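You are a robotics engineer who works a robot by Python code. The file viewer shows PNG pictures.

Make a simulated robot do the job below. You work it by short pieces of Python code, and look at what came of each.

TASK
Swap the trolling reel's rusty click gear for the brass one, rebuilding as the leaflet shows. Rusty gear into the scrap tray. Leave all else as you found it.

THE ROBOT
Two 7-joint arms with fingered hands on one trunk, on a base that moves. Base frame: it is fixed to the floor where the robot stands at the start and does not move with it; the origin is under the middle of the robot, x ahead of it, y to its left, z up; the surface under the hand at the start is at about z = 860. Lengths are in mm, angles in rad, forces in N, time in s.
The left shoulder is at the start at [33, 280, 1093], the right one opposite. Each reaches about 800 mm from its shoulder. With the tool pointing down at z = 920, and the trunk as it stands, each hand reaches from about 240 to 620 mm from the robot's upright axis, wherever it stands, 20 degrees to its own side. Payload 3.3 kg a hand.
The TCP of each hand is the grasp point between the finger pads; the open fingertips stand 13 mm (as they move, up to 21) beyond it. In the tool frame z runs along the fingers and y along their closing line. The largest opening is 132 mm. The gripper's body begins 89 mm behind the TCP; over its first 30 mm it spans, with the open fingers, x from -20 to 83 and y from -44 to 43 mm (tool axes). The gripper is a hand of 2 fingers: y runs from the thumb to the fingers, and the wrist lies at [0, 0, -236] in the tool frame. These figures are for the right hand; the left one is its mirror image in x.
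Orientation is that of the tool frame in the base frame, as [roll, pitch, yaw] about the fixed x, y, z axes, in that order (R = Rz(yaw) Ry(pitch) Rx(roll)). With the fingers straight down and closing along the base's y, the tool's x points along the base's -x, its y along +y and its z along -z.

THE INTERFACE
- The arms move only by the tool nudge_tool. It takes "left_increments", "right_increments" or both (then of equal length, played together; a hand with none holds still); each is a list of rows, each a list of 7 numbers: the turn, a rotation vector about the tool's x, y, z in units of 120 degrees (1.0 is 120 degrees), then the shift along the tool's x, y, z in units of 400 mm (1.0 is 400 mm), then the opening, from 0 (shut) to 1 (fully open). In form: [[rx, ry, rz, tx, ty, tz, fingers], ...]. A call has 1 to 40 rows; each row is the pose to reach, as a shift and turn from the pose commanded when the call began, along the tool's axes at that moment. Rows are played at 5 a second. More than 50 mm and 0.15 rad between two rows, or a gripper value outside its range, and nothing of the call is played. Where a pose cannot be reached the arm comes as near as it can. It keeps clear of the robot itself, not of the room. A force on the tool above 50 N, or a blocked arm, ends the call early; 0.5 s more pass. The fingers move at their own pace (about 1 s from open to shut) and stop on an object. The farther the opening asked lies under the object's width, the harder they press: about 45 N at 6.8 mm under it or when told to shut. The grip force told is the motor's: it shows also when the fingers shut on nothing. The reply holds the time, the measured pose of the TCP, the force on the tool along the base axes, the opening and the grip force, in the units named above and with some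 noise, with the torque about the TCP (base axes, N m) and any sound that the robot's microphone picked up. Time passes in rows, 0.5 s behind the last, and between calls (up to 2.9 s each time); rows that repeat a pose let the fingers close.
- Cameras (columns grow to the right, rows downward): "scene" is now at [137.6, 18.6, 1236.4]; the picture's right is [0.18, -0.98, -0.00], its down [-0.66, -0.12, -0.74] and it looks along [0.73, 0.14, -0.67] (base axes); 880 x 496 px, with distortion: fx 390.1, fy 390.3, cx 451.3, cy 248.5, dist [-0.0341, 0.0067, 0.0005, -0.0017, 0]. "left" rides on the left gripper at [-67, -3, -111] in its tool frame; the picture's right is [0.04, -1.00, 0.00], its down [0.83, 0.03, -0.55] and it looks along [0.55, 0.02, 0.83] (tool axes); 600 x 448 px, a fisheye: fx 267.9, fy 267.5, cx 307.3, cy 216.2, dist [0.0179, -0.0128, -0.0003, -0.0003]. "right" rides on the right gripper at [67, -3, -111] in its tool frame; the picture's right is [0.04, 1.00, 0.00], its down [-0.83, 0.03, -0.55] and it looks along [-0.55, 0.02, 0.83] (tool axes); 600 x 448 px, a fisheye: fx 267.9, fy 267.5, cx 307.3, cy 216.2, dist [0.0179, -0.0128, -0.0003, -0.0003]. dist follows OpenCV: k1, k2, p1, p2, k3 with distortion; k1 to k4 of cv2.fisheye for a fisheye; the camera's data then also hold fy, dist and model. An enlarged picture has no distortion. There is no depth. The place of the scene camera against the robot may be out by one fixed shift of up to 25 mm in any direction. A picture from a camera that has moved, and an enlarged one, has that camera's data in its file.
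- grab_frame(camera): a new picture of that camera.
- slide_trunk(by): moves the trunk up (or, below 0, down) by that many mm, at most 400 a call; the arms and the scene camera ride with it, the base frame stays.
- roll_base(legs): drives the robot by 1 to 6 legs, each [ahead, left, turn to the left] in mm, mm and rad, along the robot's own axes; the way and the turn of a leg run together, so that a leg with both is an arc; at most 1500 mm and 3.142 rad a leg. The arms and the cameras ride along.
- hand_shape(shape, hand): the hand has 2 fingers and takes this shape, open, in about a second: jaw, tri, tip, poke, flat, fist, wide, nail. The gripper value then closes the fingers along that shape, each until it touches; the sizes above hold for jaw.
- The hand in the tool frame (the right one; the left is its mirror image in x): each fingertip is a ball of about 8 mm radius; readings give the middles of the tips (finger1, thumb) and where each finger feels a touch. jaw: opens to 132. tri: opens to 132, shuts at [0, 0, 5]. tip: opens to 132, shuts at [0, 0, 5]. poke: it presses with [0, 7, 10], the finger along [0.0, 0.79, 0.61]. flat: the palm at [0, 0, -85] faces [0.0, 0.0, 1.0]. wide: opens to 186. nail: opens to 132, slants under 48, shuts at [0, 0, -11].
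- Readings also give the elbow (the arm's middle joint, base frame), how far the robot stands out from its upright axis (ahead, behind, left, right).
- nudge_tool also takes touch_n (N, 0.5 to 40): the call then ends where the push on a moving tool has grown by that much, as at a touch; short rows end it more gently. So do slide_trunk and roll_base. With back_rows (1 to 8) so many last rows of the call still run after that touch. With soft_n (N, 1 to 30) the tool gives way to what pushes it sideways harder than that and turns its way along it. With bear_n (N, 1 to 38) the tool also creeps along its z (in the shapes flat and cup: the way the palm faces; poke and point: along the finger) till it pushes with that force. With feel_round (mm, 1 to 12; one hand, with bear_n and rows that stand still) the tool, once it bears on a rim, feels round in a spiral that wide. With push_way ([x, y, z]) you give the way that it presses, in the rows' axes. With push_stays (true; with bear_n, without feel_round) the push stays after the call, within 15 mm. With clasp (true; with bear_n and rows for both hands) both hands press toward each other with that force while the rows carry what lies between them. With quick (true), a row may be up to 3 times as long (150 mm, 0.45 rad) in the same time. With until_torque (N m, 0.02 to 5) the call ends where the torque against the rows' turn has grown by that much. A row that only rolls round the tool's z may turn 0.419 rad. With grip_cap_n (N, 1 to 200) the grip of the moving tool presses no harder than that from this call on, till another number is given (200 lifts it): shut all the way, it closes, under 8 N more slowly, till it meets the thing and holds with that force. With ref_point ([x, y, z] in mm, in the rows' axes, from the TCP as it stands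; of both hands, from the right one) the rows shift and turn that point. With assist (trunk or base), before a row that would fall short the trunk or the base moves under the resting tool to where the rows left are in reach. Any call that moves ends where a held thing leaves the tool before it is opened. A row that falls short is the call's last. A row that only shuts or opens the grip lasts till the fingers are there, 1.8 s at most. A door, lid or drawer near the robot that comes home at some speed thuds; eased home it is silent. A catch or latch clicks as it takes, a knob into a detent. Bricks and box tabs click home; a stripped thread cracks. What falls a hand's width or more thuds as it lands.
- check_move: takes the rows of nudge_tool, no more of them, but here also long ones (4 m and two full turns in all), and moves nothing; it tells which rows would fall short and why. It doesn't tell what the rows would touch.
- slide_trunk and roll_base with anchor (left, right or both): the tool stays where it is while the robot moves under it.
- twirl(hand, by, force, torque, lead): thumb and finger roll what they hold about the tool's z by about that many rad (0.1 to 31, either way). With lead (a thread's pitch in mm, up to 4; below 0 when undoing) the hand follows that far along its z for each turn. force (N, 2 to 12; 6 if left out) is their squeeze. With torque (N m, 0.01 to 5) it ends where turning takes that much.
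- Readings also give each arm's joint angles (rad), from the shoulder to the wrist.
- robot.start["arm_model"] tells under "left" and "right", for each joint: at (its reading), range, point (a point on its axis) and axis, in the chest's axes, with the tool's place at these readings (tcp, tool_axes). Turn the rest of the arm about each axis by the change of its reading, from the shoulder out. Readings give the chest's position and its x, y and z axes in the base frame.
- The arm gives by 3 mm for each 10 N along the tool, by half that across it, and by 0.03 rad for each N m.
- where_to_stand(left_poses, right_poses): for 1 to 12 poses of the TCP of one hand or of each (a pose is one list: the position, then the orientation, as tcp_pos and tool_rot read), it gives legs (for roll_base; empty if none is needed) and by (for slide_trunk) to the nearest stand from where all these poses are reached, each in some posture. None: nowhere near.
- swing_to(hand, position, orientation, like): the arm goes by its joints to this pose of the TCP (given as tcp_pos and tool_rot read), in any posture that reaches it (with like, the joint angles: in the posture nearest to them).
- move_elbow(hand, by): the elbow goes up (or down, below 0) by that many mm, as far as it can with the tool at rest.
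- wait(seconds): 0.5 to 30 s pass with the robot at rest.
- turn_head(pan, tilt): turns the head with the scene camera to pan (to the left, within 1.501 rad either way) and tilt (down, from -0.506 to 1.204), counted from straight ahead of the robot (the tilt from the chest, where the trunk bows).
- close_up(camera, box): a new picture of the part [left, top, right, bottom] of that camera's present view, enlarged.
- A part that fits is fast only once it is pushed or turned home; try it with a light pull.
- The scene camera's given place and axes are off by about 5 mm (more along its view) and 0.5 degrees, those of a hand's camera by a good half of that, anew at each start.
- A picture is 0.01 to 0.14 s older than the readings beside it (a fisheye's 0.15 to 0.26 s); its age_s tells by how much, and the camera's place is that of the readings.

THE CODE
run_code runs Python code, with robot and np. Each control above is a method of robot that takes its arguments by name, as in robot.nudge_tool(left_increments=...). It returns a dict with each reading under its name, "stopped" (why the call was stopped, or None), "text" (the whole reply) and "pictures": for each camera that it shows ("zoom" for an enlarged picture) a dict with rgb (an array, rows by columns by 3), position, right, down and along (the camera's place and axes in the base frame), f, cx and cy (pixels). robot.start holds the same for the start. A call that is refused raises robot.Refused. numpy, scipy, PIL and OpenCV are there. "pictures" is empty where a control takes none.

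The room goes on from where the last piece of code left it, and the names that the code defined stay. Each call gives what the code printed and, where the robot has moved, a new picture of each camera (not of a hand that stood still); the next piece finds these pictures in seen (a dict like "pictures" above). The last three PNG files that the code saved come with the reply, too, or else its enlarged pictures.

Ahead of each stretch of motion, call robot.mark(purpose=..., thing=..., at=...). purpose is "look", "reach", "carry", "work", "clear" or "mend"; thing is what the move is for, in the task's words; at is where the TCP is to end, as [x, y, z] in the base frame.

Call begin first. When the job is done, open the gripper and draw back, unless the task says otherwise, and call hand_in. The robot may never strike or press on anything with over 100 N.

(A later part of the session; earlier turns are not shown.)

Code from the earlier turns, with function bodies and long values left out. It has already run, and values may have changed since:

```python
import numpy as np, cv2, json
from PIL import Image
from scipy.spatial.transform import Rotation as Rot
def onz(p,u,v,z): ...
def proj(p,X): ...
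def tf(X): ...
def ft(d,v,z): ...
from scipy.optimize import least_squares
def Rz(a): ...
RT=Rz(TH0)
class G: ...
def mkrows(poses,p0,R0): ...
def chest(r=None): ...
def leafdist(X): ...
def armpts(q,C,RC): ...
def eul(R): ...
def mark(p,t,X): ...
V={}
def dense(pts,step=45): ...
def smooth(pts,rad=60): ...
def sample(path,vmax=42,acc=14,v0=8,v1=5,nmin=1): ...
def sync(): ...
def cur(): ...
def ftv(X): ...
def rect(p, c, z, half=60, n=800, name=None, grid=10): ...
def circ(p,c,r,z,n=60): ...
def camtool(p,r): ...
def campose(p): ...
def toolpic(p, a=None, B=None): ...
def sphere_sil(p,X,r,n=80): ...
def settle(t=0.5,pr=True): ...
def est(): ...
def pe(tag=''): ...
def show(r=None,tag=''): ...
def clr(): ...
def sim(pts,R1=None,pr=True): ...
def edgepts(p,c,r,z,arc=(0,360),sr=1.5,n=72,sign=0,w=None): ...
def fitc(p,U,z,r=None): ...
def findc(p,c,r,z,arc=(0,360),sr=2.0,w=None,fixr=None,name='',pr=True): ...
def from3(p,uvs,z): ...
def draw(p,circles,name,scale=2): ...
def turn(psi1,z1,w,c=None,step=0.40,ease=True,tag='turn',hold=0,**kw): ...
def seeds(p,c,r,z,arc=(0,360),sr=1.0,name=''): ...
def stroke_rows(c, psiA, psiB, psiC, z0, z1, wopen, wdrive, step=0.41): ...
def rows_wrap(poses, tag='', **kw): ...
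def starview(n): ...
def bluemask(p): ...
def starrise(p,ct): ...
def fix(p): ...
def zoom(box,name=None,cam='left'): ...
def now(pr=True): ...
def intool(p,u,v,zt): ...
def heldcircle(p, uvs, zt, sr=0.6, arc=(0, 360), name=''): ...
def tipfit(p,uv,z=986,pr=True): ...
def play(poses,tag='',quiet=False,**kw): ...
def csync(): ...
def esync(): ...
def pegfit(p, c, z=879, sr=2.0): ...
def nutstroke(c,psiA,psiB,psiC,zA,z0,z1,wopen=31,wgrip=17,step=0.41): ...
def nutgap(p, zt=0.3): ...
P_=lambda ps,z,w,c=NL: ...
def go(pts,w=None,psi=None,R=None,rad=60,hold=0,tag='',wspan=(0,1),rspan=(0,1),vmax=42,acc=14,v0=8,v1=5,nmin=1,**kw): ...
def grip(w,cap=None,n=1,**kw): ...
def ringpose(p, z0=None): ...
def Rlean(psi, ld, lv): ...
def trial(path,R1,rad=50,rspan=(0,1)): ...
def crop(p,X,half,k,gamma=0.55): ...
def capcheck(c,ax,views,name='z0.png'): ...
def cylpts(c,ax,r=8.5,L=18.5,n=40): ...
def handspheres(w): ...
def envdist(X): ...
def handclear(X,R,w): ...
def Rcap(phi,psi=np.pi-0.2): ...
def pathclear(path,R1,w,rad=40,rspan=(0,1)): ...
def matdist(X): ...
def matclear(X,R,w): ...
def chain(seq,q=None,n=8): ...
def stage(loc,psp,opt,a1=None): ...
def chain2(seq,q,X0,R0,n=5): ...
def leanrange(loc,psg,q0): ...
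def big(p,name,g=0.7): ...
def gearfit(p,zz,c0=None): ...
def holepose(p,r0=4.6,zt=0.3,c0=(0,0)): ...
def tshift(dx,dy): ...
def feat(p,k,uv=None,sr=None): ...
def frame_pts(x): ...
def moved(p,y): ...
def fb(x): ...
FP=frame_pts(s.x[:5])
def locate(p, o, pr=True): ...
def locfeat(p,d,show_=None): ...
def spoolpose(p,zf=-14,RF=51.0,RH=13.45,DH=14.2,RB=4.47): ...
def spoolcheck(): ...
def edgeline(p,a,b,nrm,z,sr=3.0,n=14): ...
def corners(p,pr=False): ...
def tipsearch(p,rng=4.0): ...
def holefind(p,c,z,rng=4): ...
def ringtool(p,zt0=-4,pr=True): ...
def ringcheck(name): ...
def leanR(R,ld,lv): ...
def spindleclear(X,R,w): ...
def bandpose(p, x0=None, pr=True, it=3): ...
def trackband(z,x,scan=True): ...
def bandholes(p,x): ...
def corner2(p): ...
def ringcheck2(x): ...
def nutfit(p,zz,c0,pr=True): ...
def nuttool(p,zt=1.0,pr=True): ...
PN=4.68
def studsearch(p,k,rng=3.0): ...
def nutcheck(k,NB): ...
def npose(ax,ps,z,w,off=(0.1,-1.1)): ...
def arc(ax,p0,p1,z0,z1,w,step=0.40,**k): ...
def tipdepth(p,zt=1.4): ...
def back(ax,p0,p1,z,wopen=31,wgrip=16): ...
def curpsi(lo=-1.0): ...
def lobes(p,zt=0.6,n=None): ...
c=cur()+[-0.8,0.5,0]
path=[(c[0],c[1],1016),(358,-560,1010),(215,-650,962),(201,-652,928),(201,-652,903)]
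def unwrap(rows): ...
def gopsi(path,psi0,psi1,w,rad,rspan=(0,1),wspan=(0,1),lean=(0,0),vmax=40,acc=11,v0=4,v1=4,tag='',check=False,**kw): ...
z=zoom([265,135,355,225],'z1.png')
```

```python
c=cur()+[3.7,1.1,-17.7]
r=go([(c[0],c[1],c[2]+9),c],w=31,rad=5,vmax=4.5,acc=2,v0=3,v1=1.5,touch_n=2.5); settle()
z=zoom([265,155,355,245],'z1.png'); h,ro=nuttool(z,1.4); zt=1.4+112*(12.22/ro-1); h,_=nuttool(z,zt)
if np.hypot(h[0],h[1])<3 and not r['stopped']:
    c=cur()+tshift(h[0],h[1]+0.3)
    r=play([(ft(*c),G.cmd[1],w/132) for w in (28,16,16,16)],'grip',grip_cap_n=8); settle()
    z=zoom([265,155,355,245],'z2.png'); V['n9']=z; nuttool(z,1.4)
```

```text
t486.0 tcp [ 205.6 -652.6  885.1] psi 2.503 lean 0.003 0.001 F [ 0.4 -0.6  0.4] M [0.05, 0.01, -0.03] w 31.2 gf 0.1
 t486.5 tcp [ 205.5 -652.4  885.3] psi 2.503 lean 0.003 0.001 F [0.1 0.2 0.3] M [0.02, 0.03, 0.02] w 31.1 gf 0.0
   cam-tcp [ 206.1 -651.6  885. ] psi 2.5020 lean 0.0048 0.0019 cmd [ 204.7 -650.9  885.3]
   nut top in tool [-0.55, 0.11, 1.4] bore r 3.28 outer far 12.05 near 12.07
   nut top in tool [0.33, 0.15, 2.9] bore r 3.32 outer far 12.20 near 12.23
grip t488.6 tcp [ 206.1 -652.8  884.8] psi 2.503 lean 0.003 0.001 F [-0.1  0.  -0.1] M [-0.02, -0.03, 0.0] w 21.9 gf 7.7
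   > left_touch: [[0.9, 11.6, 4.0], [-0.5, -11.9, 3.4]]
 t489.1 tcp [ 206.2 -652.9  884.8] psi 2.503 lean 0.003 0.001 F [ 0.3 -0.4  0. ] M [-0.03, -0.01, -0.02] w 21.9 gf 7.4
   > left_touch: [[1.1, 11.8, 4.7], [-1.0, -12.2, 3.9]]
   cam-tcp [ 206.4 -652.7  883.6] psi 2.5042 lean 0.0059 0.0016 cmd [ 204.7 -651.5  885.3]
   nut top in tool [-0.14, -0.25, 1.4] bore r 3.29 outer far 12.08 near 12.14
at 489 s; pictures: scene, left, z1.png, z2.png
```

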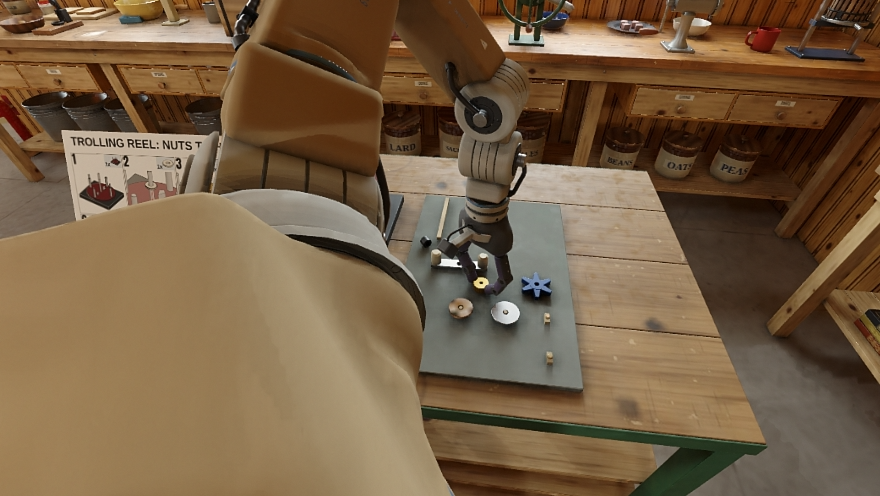

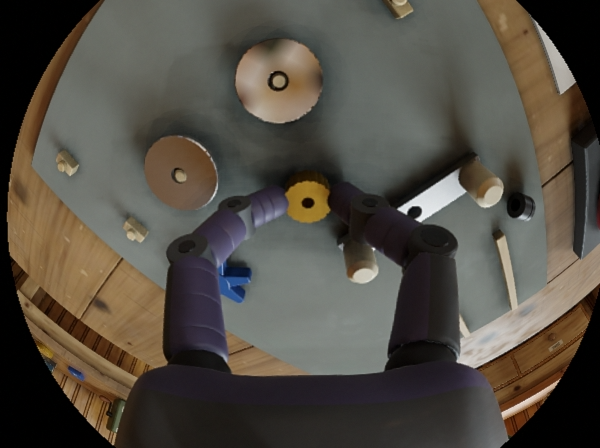

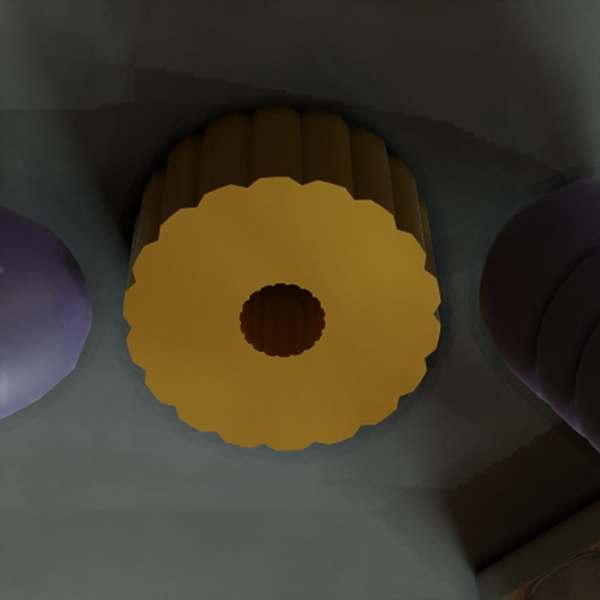

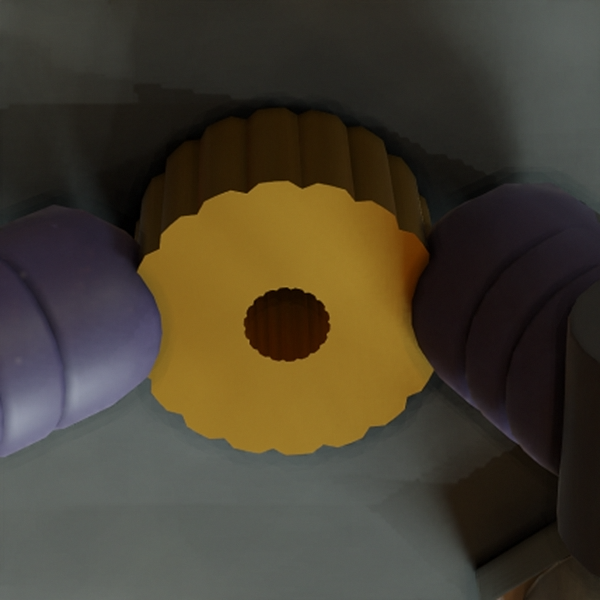

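```python
c=cur(); mark('carry','thumb nut 2',(366.6,-444.6,963))
path=[(c[0],c[1],955),(325,-610,1008),(367,-500,1010),(367,-444.6,1010),(367,-444.6,1000)]
r=gopsi(path,2.5,PN,None,[35,60,40,8],rspan=(0.2,0.92),lean=(-0.005,0),v1=3); clr(); settle()
z=zoom([265,155,355,245]); h,ro=nuttool(z,2.4)
zw=zoom([235,130,385,280],'z1.png'); V['n10']=zw; print({k:proj(zw,ft(*FP[k]))[0] for k in 'SA'})
uv,r_,sc=tipsearch(zw); print(uv,r_,sc); ub,rb,sb=studsearch(zw,'A'); print(ub,rb,sb)
```

```text
t493.9 tcp [ 367.2 -445.2 1000.7] psi -1.600 lean -0.002 0.002 F [-0.2 -0.4 -0.5] M [0.01, 0.03, -0.01] w 21.9 gf 8.0
   > left_touch: [[-0.3, 12.0, 4.5], [-1.7, -11.8, 4.5]]
   leaflet clearance upper/fore/wrist/hand [229, 205, 195, 157] elbow [ 157. -410. 1354.] q [0.274, 2.098, -0.911, 1.339, -1.08, 0.63, 2.285]
 t494.4 tcp [ 367.2 -445.3 1000.6] psi -1.603 lean -0.002 0.000 F [ 0.1 -0.3 -0.6] M [-0.03, -0.01, -0.04] w 21.9 gf 8.2
   > left_touch: [[-0.4, 12.1, 4.2], [-1.1, -12.3, 4.2]]
   cam-tcp [ 366.2 -443.   999.6] psi -1.6009 lean -0.0035 0.0023 cmd [ 367.  -444.6 1000. ]
   nut top in tool [0.53, -0.16, 2.4] bore r 3.32 outer far 12.16 near 12.21
{'S': array([310.8, 545. ]), 'A': array([285.9, 163.6])}
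[318.  546.7] 2.9888822177567955 95.2310909427247
[293.4 165.1] 1.9473296473193036 33.785000663569264
at 494 s; pictures: scene, left, z1.png
```

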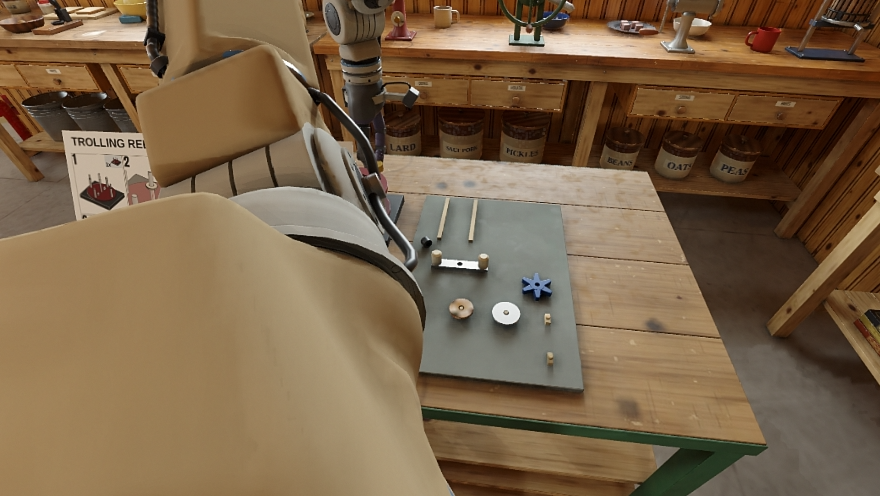

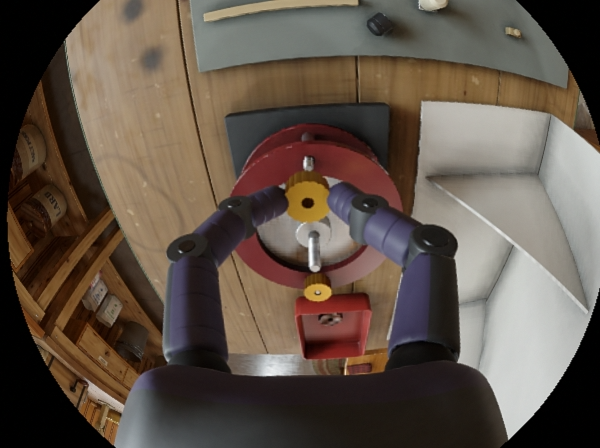

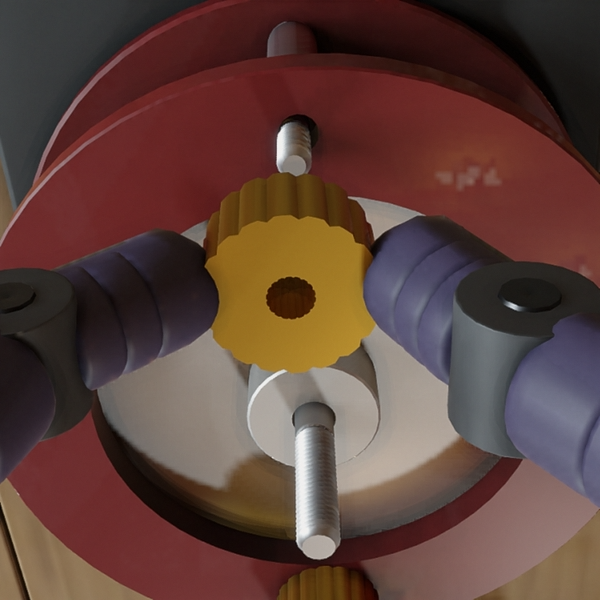

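```python
T,R,q=locate(zw,{'S':uv,'A':ub}); NB2=np.array([0.55,-0.17,15.0]); B=T+RT.T@R@NB2; print('bore bottom',B,'target',FP['A'])
def cornersS(p,pr=True):
    o={}
    for k,d0,sg in (('K1s',292.5,-1),('K3',440.5,1)):
        dn,e1=edgeline(p,(d0-sg*4,-470),(d0-sg*24,-470),(0,-1),880); ds,e2=edgeline(p,(d0,-466),(d0,-448),(sg,0),880)
        o[k]=np.array((d0+sg*ds,-470-dn,880))
        if pr: print('    ',k,o[k].round(2).tolist(),round(e1,2),round(e2,2))
    return o
zc=zoom([205,85,410,290]); zc2=dict(zc); y=np.r_[RT.T@(q['position']-zc['position']),RT.T@Rot.from_matrix(campose(q)[1]@campose(zc)[1].T).as_rotvec()]
FP.update(cornersS(moved(zc,y)))
e=FP['A']-B; c=cur()+[e[0],e[1],e[2]+2.0]
r=go([(c[0],c[1],c[2]+10),c],rad=8,vmax=7,acc=2.5,v0=4,v1=1.5); settle()
def nutcheckA(NB):
    zc=zoom([190,85,425,320],'z1.png'); o={k:proj(zc,ft(*X))[0] for k,X in cornersS(zc).items()}; uv,r_,sc=tipsearch(zc); print('   tip',uv,round(r_,2),round(sc)); o['S']=uv
    T,R,q=locate(zc,o); B=T+RT.T@R@NB; print('bore bottom',B.round(2),'err',(FP['A']-B).round(2),'lean',(RT.T@R[:,2]).round(4)*1000); return FP['A']-B
z=zoom([265,155,355,245]); h,ro=nuttool(z,2.4); NB2[:2]=h[:2]; e=nutcheckA(NB2)
```

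```text
located tcp [367.45, -443.23, 999.38] shift [1.166, -0.223, -0.249, -0.0, -0.0, -0.0] res [-0. -0. -0.  0.]
bore bottom [ 367.2 -442.6  984.4] target [ 366.6 -444.6  957.2]
     K1s [292.89, -471.78, 880.0] 0.24 0.28
     K3 [440.69, -471.59, 880.0] 0.24 0.02
 t495.6 tcp [ 366.7 -447.8  976.2] psi -1.603 lean -0.002 0.000 F [ 0.9  0.3 -0.7] M [-0.02, -0.0, 0.0] w 21.9 gf 8.2
   > left_touch: [[-0.6, 11.8, 4.1], [-1.2, -11.8, 3.0]]
 t496.1 tcp [ 366.6 -447.8  976.3] psi -1.603 lean -0.002 0.000 F [ 0.2  0.1 -0.6] M [0.01, 0.01, 0.0] w 20.8 gf 8.1
   > left_touch: [[-0.5, 11.9, 4.4], [-1.1, -11.1, 4.5]]
   cam-tcp [ 366.6 -446.8  975.5] psi -1.6027 lean -0.0032 0.0012 cmd [ 366.4 -446.5  974.8]
   nut top in tool [0.54, -0.15, 2.4] bore r 3.32 outer far 12.15 near 12.21
     K1s [292.74, -472.86, 880.0] 0.91 0.27
     K3 [440.77, -472.86, 880.0] 0.24 0.02
   tip [316.2 526.8] 3.0 84
   located tcp [366.58, -445.58, 975.23] shift [-0.036, 1.145, -0.27, 0.0, -0.0, 0.001] res [-0.2 -0.2  0.1  0.2  0.1  0.1]
bore bottom [ 366.4 -445.   960.2] err [ 0.2  0.4 -3. ] lean [   -2.8     1.6 -1000. ]
at 496 s; pictures: scene, left, z1.png
```

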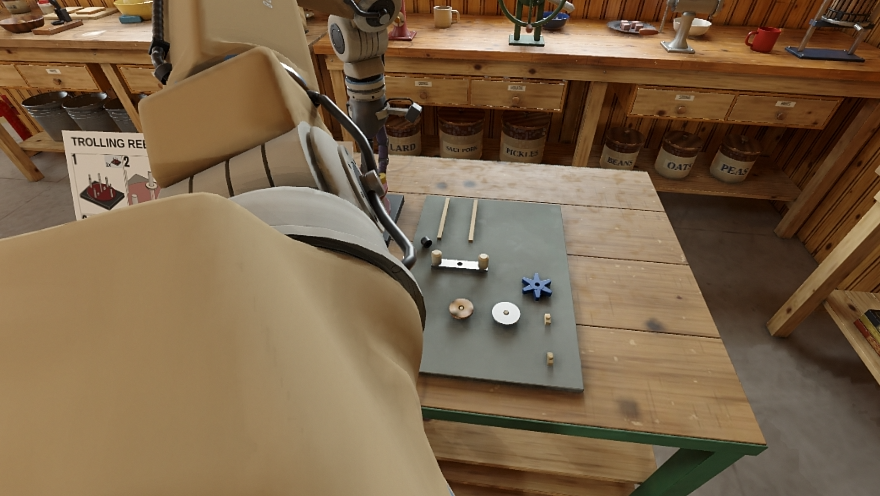

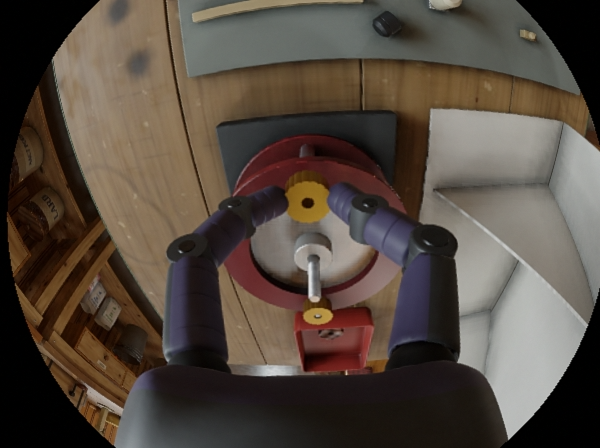

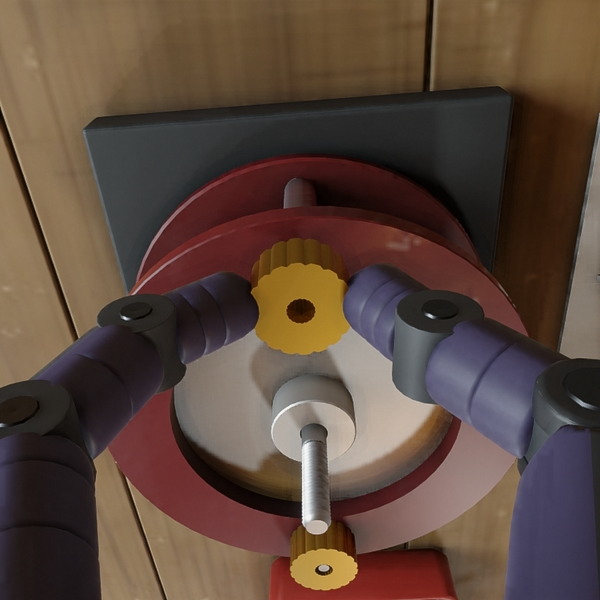

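```python
def cornersS(p,pr=True):
    o={}
    for k,d0,sg in (('K1s',292.5,-1),('K3',440.5,1)):
        dn,e1=edgeline(p,(d0-sg*6,-469),(d0-sg*26,-469),(0,-1),861,sr=4); ds,e2=edgeline(p,(d0,-464),(d0,-446),(sg,0),880)
        o[k]=np.array((d0+sg*ds,-460,880)); o[k+'b']=np.array((d0-sg*16,-469-dn,861))
        if pr: print('    ',k,round(d0+sg*ds,2),round(-469-dn,2),round(e1,2),round(e2,2))
    return o
ref=cornersS(moved(zc,y))
zl=zoom([190,85,425,320]); uv,r_,sc=tipsearch(zl); obs=cornersS(zl); pts={k:proj(zl,ft(*X))[0] for k,X in obs.items()}
def f(yy):
    q=moved(zl,yy); res=list((proj(q,ft(*FP['S']))[0]-uv)/0.6)
    for k,X in ref.items():
        Y=tf(onz(q,*pts[k],X[2])); res.append((Y-X)[1 if k.endswith('b') else 0]/0.2)
    return np.r_[res,yy[:3]/1.5,yy[3:]/0.002]
s=least_squares(f,np.zeros(6),x_scale=[1,1,1,.003,.003,.003]); t,R=campose(moved(zl,s.x)); B=tf(t)+RT.T@R@NB2; print(s.x.round(3).tolist(),s.fun.round(1),B.round(2),(FP['A']-B).round(2))
```

```text
K1s 292.92 -468.51 0.76 0.33
     K3 440.68 -468.29 0.03 0.01
     K1s 292.68 -469.44 0.04 0.37
     K3 440.77 -469.4 0.03 0.02
[-0.059, 1.038, -0.206, 0.0, -0.001, 0.001] [ 0.2  0.4 -0.7  0.3  0.4 -0.1 -0.   0.7 -0.1  0.1 -0.3  0.4] [ 366.4 -445.1  960.3] [ 0.2  0.6 -3.1]
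at 496 s; pictures: 817_zoom.png
```

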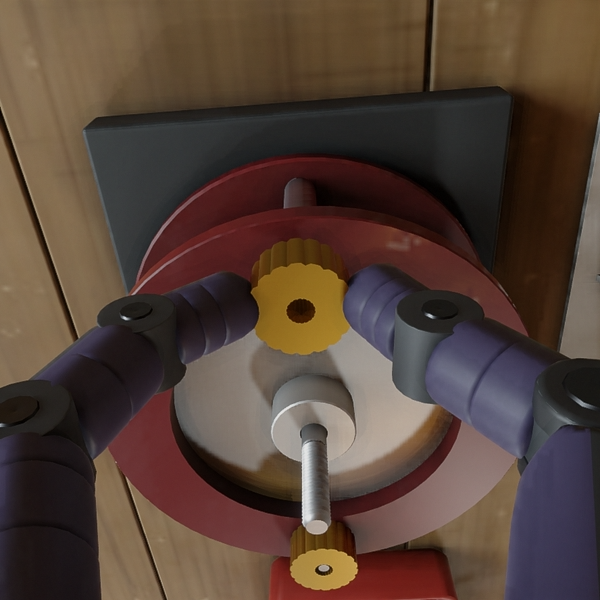

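```python
c=cur()+[0.2,0.6,0]
r=play([(ft(*(c-[0,0,d])),G.cmd[1],G.g) for d in (0.5,1.5,2.4,3.2,4.0,5,6.5,8,9.5,10.8,11.8,12.6,13.3,13.9)],'down',touch_n=2.5); settle()
z=zoom([265,155,355,245],'z2.png'); nuttool(z,2.4); tipdepth(z,2.4)
```

```text
down t499.3 tcp [ 367.9 -446.3  962.1] psi -1.603 lean -0.002 0.000 F [-0.6  1.3 -0.5] M [0.01, -0.05, 0.01] w 18.4 gf 7.8
   > left_touch: [[0.4, 10.7, 5.2], [-0.2, -12.4, 4.2]]
   > stopped in row 13 (left hand): the force on the tool changed by as much as was asked; the commanded pose now lies on the row's line, as far along as the tool got
 t499.8 tcp [ 367.9 -446.2  962.1] psi -1.603 lean -0.002 0.000 F [-0.6  1.1 -0.2] M [-0.01, -0.01, 0.02] w 18.4 gf 8.3
   > left_touch: [[0.7, 11.8, 4.4], [0.3, -12.1, 4.6]]
   cam-tcp [ 366.3 -446.4  963.4] psi -1.6007 lean -0.0034 0.0026 cmd [ 367.9 -446.3  962.1]
   nut top in tool [0.23, -0.19, 2.4] bore r 3.31 outer far 12.15 near 12.20
   stud tip depth 3.75 (score 8)
at 500 s; pictures: scene, left, z2.png
```

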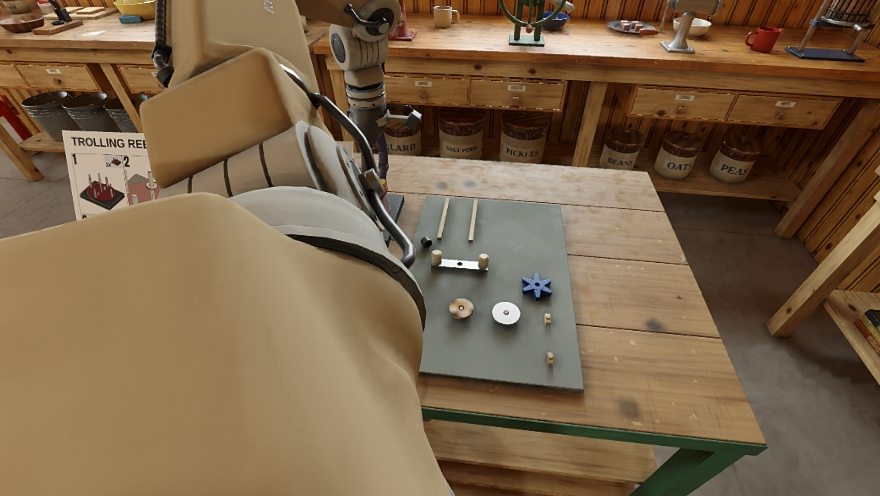

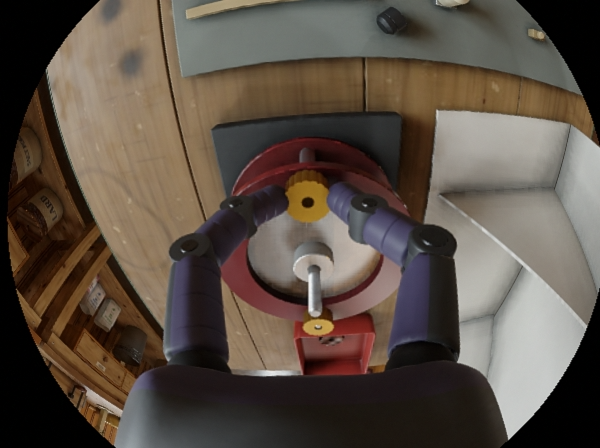

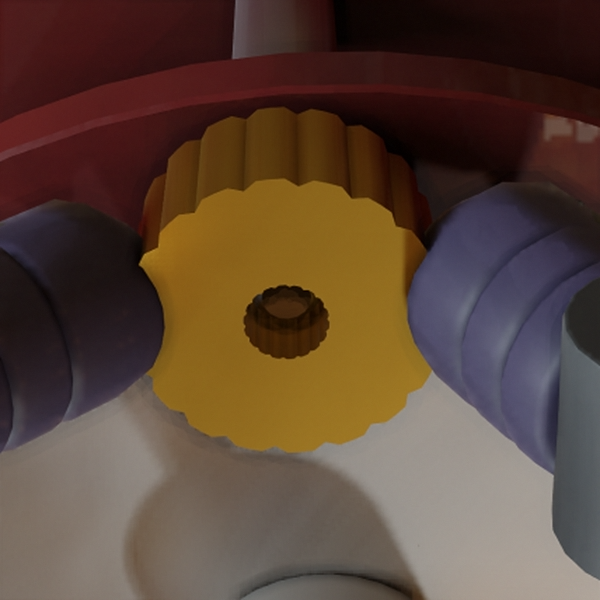

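```python
mark('work','thumb nut 2',(366.6,-444.6,959))
LEAN=[-0.003,0.0]; OFFN=(0.2,-0.2)
def npose(ax,ps,z,w,off=None):
    off=OFFN if off is None else off; R=Rlean(ps,*LEAN); o=RT.T@R@np.array([off[0],off[1],0]); return (ft(ax[0]-o[0],ax[1]-o[1],z),R,w/132.)
c=cur(); o=RT.T@G.cmd[1]@np.array([*OFFN,0]); AXN=c[:2]+o[:2]+[-0.5,0.7]; ZN=c[2]-0.9
r=play([npose(AXN,PN-0.1,ZN,16)]+arc(AXN,PN-0.1,-0.62,ZN,ZN-0.85,16),'screw',until_torque=0.15); ZN-=0.85
z=zoom([265,155,355,245],'z0.png'); nuttool(z,2); d1=tipdepth(z,2)
if not r['stopped']:
    r=play(back(AXN,-0.62,PN,ZN)+arc(AXN,PN,-0.62,ZN,ZN-0.85,16),'screw'); ZN-=0.85
    z=zoom([265,155,355,245],'z1.png'); nuttool(z,1.5); d2=tipdepth(z,1.5)
```

```text
screw t503.3 tcp [ 366.6 -445.9  961.7] psi -0.628 lean -0.001 0.002 F [3.9 0.6 1.8] M [0.03, -0.0, 0.04] w 19.0 gf 8.1
   > left_touch: [[-0.2, 11.4, 5.0], [0.6, -11.0, 4.3]]
   nut top in tool [-0.37, 0.54, 2.0] bore r 3.32 outer far 12.21 near 12.23
   stud tip depth 3.15 (score 44)
screw t512.1 tcp [ 367.2 -446.5  961.2] psi -0.620 lean 0.002 -0.002 F [ 2.7  0.2 -0.2] M [0.0, -0.01, 0.01] w 21.3 gf 7.9
   > left_touch: [[-0.7, 11.8, 5.3], [0.2, -12.2, 3.5]]
   nut top in tool [-0.2, -0.12, 1.5] bore r 3.33 outer far 12.21 near 12.26
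   stud tip depth 2.35 (score 68)
at 512 s; pictures: scene, left, z0.png, z1.png
```

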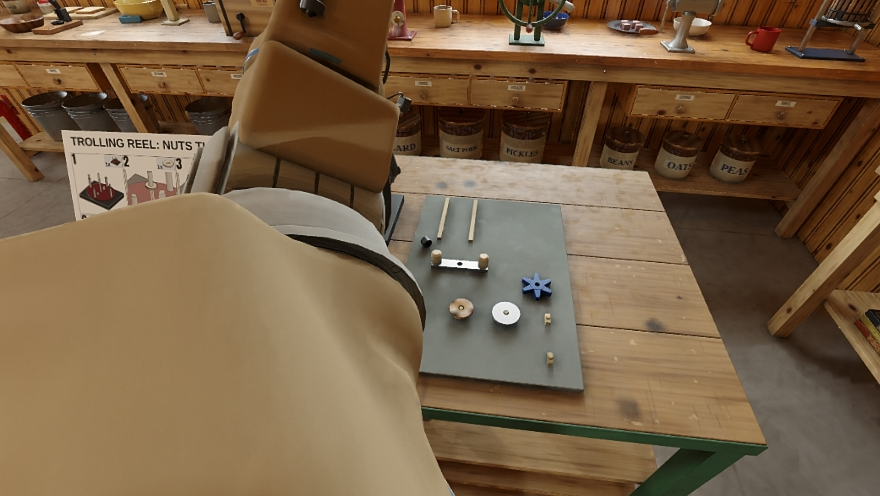

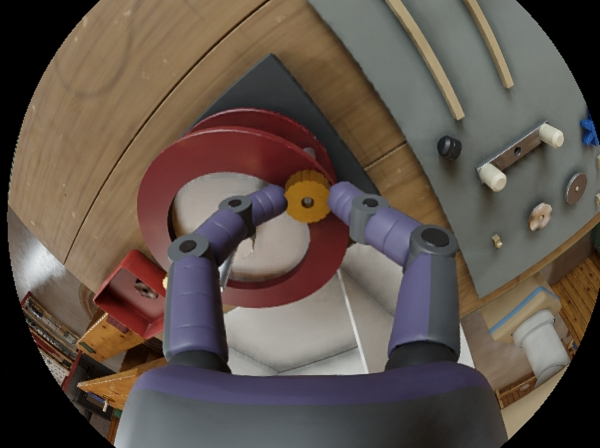

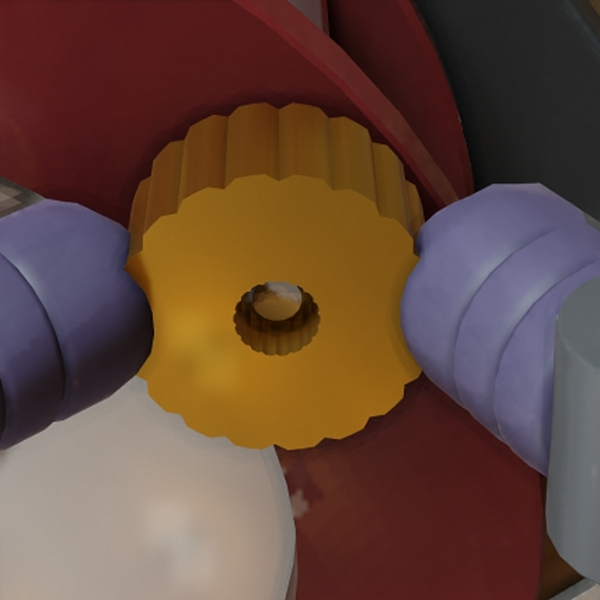

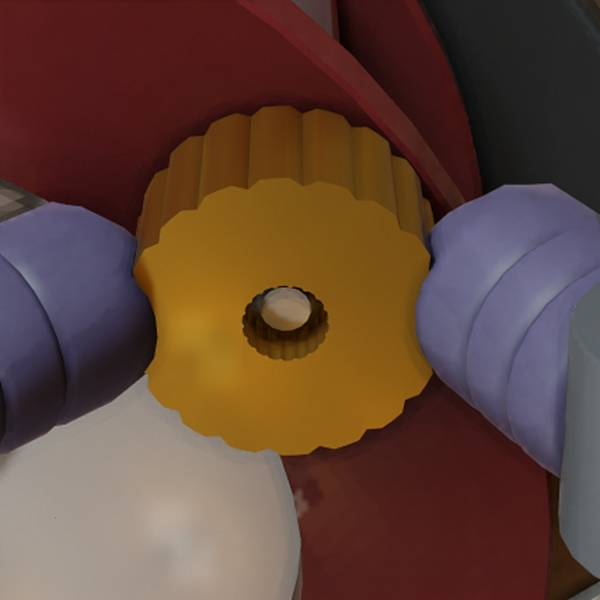

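```python
AXN=AXN+[0.4,0]
r=play(back(AXN,-0.62,PN,ZN),'back')
r=play(arc(AXN,PN,-0.62,ZN,ZN-0.8,16),'screw',until_torque=0.16); ZN-=0.8
if not r['stopped']:
    z=zoom([265,155,355,245],'z1.png'); tipdepth(z,1.4)
    r=play(back(AXN,-0.62,PN,ZN,wgrip=13),'back',grip_cap_n=14)
    r=play(arc(AXN,PN,-0.62,ZN,ZN-0.6,13,step=0.25),'screw',until_torque=0.16)
settle(); z=zoom([265,155,355,245],'z2.png'); V['n11']=z; nuttool(z,1.2); tipdepth(z,1.2); lobes(z,1.2,18)
```

```text
back t517.4 tcp [ 367.1 -446.9  961.3] psi -1.600 lean -0.001 0.001 F [ 0.7 -0.3  0.2] M [-0.01, -0.01, -0.01] w 21.8 gf 8.1
   > left_touch: [[0.3, 12.6, 4.7], [1.0, -11.8, 3.0]]
screw t520.8 tcp [ 367.5 -446.6  960.8] psi -0.624 lean -0.001 0.002 F [1.8 0.3 0.4] M [0.03, 0.03, 0.03] w 21.4 gf 5.1
   > left_touch: [[1.0, 11.9, 5.0], [-0.5, -11.6, 4.1]]
   stud tip depth 1.50 (score 104)
back t526.1 tcp [ 366.9 -446.4  958.6] psi -1.601 lean -0.001 0.001 F [ 0.6 -0.1 -0.2] M [-0.03, -0.04, -0.02] w 20.4 gf 14.2
   > left_touch: [[0.1, 11.2, 5.0], [-1.4, -11.2, 3.9]]
screw t530.6 tcp [ 366.8 -445.6  958. ] psi 0.270 lean -0.002 0.003 F [-1.7 -1.4  0.5] M [0.02, -0.0, 0.09] w 19.3 gf 13.8
   > left_touch: [[-0.2, 11.1, 4.7], [0.8, -12.0, 4.1]]
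   > stopped in row 19 (left hand): the torque grew by the amount asked; the commanded pose is now the measured one
 t531.1 tcp [ 366.8 -445.6  958. ] psi 0.270 lean -0.002 0.003 F [-0.7 -1.4 -0.3] M [0.0, 0.0, 0.07] w 19.3 gf 13.7
   > left_touch: [[0.3, 11.2, 5.0], [0.1, -12.4, 4.1]]
   cam-tcp [ 366.9 -445.4  957.4] psi 0.2714 lean -0.0012 0.0003 cmd [ 366.8 -445.6  958. ]
   nut top in tool [-0.37, -0.56, 1.2] bore r 3.06 outer far 12.52 near 12.65
   stud tip depth 0.30 (score 50)
   lobes 18 world phase 0.108 of 0.349
at 531 s; pictures: scene, left, z1.png, z2.png
```

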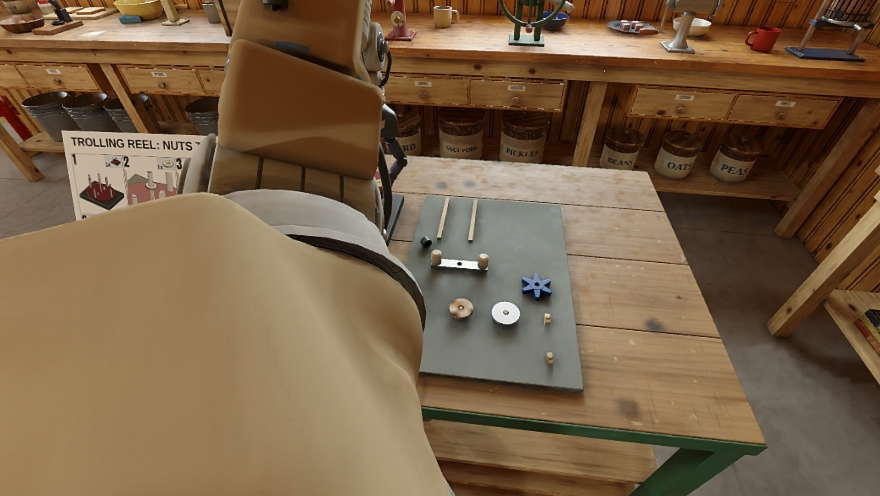

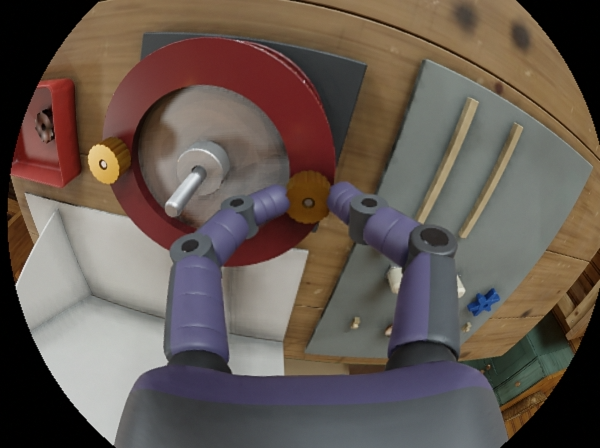

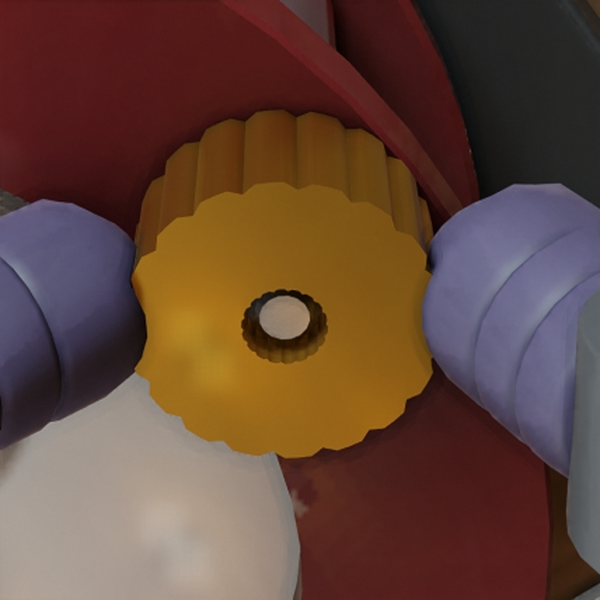

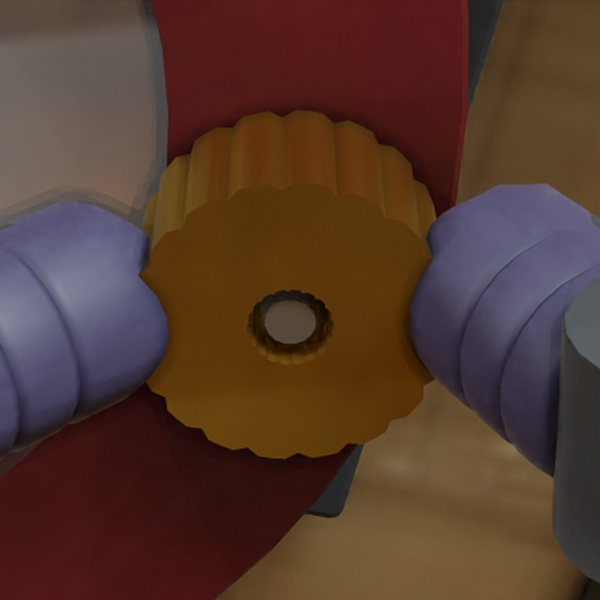

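```python
R0=G.cmd[1]; za=zoom([280,170,340,230]); 
r=play([(G.cmd[0],Rz(-a)@R0,G.g) for a in (0.08,0.16,0.22,0.26,0.26,0.26)],'snug',until_torque=0.25)
z=zoom([265,155,355,245],'z2.png'); now(); lobes(z,1.2,18)
def unroll(p,zz=957.9):
    t,R=campose(p); h,_=nuttool(p,t[2]-zz,False); c=tf(t+R@h); a=np.radians(np.arange(0,360,0.5)); rs=np.linspace(9,14,60)
    X=np.stack([c[0]+rs[:,None]*np.cos(a),c[1]+rs[:,None]*np.sin(a),np.full((60,len(a)),zz)],-1); uv=proj(p,ftv(X.reshape(-1,3))).reshape(60,len(a),2).astype(np.float32)
    return cv2.remap(p['rgb'],uv[...,0],uv[...,1],cv2.INTER_LINEAR)
Image.fromarray(np.clip(np.vstack([unroll(V['n11']),unroll(z)])*1.8,0,255).astype(np.uint8)).resize((1440,360)).save('a1.png')
```

```text
snug t533.2 tcp [ 366.4 -445.6  958. ] psi 0.019 lean 0.004 0.007 F [ 1.9 -2.1 -0.2] M [0.02, 0.0, 0.24] w 19.1 gf 13.2
   > left_touch: [[-0.8, 11.8, 5.7], [1.4, -12.4, 3.5]]
   cam-tcp [ 367.3 -445.9  959.2] psi 0.0182 lean 0.0012 0.0033 cmd [ 366.8 -445.6  958. ]
   lobes 18 world phase 0.327 of 0.349
at 533 s; pictures: scene, left, z2.png, a1.png
```

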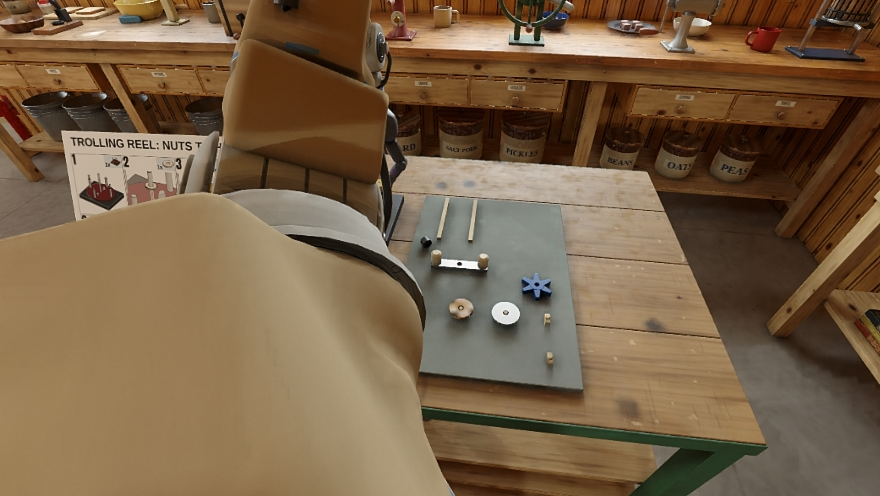

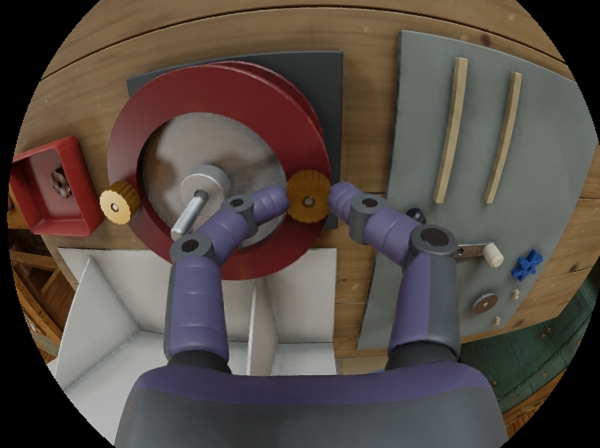

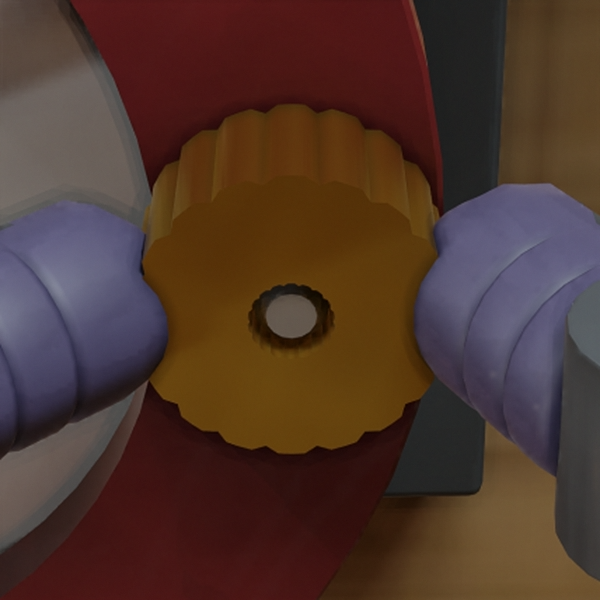

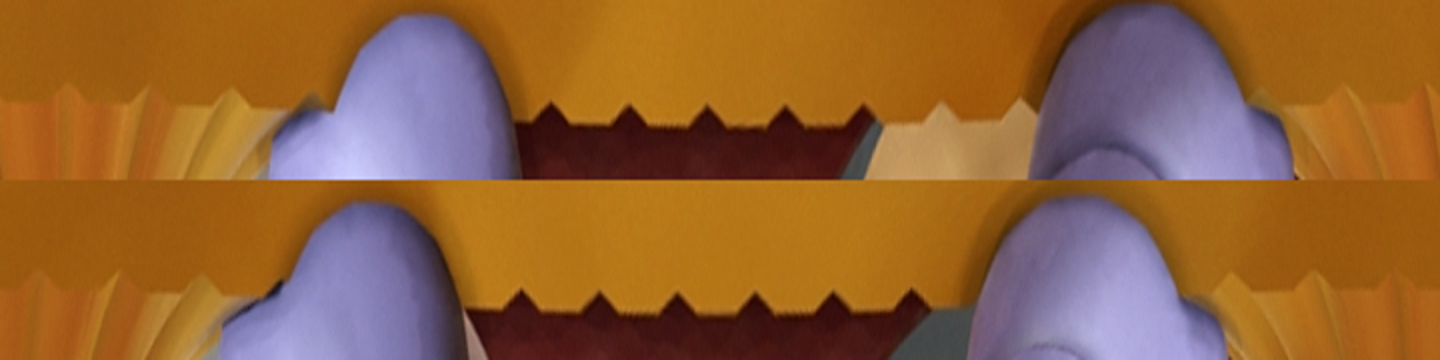

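```python
mark('clear','thumb nut 2',(366.6,-444.6,1008))
c=cur(); r=play([(ft(*c),G.cmd[1],w/132) for w in (24,31)],'open')
mark('reach','thumb nut 1',(366.4,-326.2,959))
path=[(c[0],c[1],1012),(366.8,-325.6,1012),(366.8,-325.6,974)]
r=gopsi(path,0.01,1.75,34,[18,18],rspan=(0.25,0.85),wspan=(0.3,0.8),vmax=30,acc=9,v1=3); settle()
z=zoom([265,140,355,230],'z1.png'); t,R=campose(z); h,ro=nuttool(z,t[2]-957.9)
```

```text
open t534.5 tcp [ 365.9 -444.4  959.7] psi 0.015 lean 0.002 0.007 F [ 0.5 -0.7 -0.2] M [-0.01, -0.01, 0.0] w 30.7 gf 0.1
 t539.1 tcp [ 367.3 -326.4  974.3] psi 1.747 lean 0.004 -0.004 F [-0.4 -0.4  0. ] M [0.02, -0.0, -0.03] w 33.0 gf 0.0
 t539.6 tcp [ 367.3 -326.5  974.6] psi 1.746 lean 0.005 -0.003 F [ 0.4 -0.2 -0.2] M [-0.01, -0.02, 0.04] w 33.0 gf 0.0
   cam-tcp [ 366.5 -324.2  973.7] psi 1.7449 lean 0.0051 -0.0049 cmd [ 366.8 -325.6  974. ]
   nut top in tool [-0.27, 0.13, 15.77] bore r 3.26 outer far 12.12 near 12.06
at 540 s; pictures: scene, left, z1.png
```

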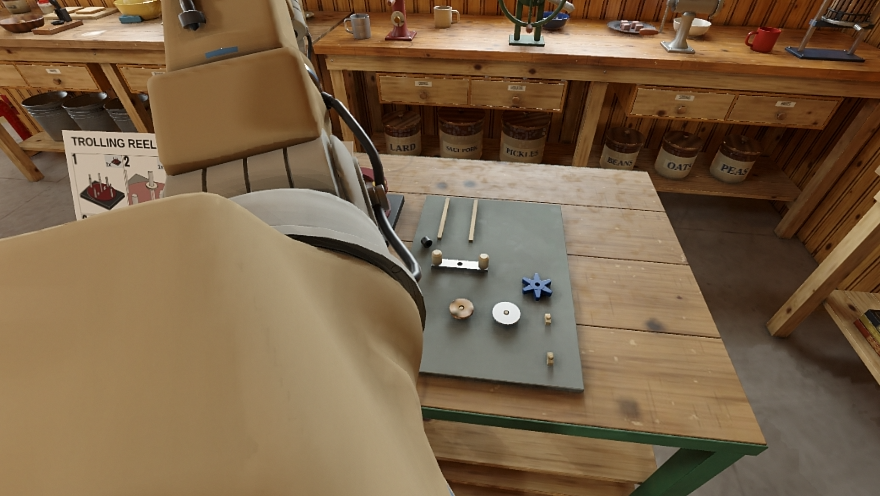

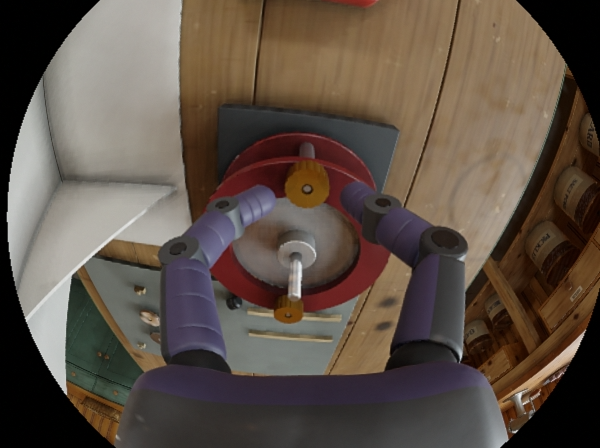

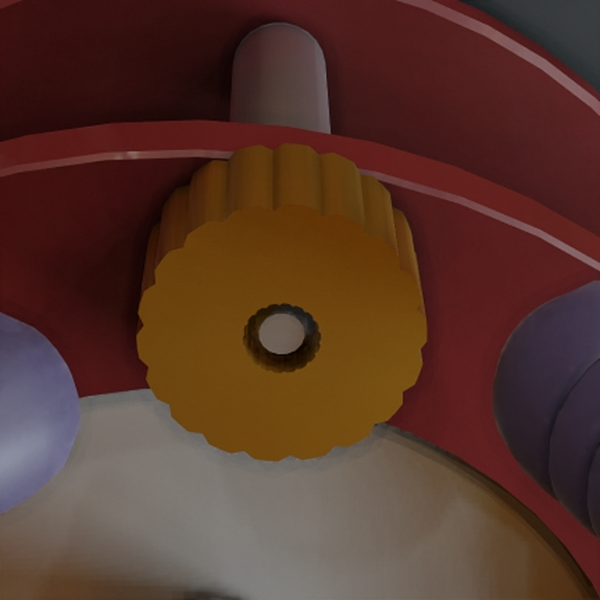

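```python
c=cur()+tshift(0.4,0.3)+[0,0,-15.8]
r=go([c],w=30,vmax=5,acc=2,v0=3,v1=2,touch_n=3)
mark('work','thumb nut 1',(366.4,-326.2,959)); c=cur(); R0=G.cmd[1]
r=play([(ft(*c),R0,13/132)]*3,'grip',grip_cap_n=14); za=zoom([265,155,355,245],'z1.png'); lobes(za,1.2,18)
r=play([(G.cmd[0],Rz(-a)@R0,G.g) for a in (0.08,0.16,0.23,0.29,0.33,0.33,0.33)],'snug',until_torque=0.27)
z=zoom([265,155,355,245],'z2.png'); lobes(z,1.2,18)
Image.fromarray(np.clip(np.vstack([unroll(za),unroll(z)])*1.8,0,255).astype(np.uint8)).resize((1440,360)).save('a1.png')
```

```text
t541.2 tcp [ 366.1 -327.1  958.8] psi 1.746 lean 0.006 -0.003 F [ 0.1 -0.3  1.9] M [-0.05, 0.01, -0.01] w 29.7 gf 0.1
   > left_touch: [[-0.3, 22.8, 14.2], -]
grip t542.5 tcp [ 367.1 -325.5  958.1] psi 1.744 lean 0.006 -0.003 F [0.1 0.1 0.7] M [0.01, -0.02, -0.07] w 15.8 gf 13.8
   > left_touch: [[1.7, 12.2, 5.2], [-0.8, -12.5, 4.5]]
   lobes 18 world phase 0.234 of 0.349
snug t544.8 tcp [ 367.2 -325.7  958.3] psi 1.428 lean 0.003 -0.004 F [ 1.2  0.7 -0. ] M [-0.02, -0.0, 0.17] w 15.4 gf 13.9
   > left_touch: [[0.9, 11.6, 4.8], [0.5, -12.2, 3.4]]
   lobes 18 world phase 0.223 of 0.349
at 545 s; pictures: scene, left, z1.png, z2.png, a1.png
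```

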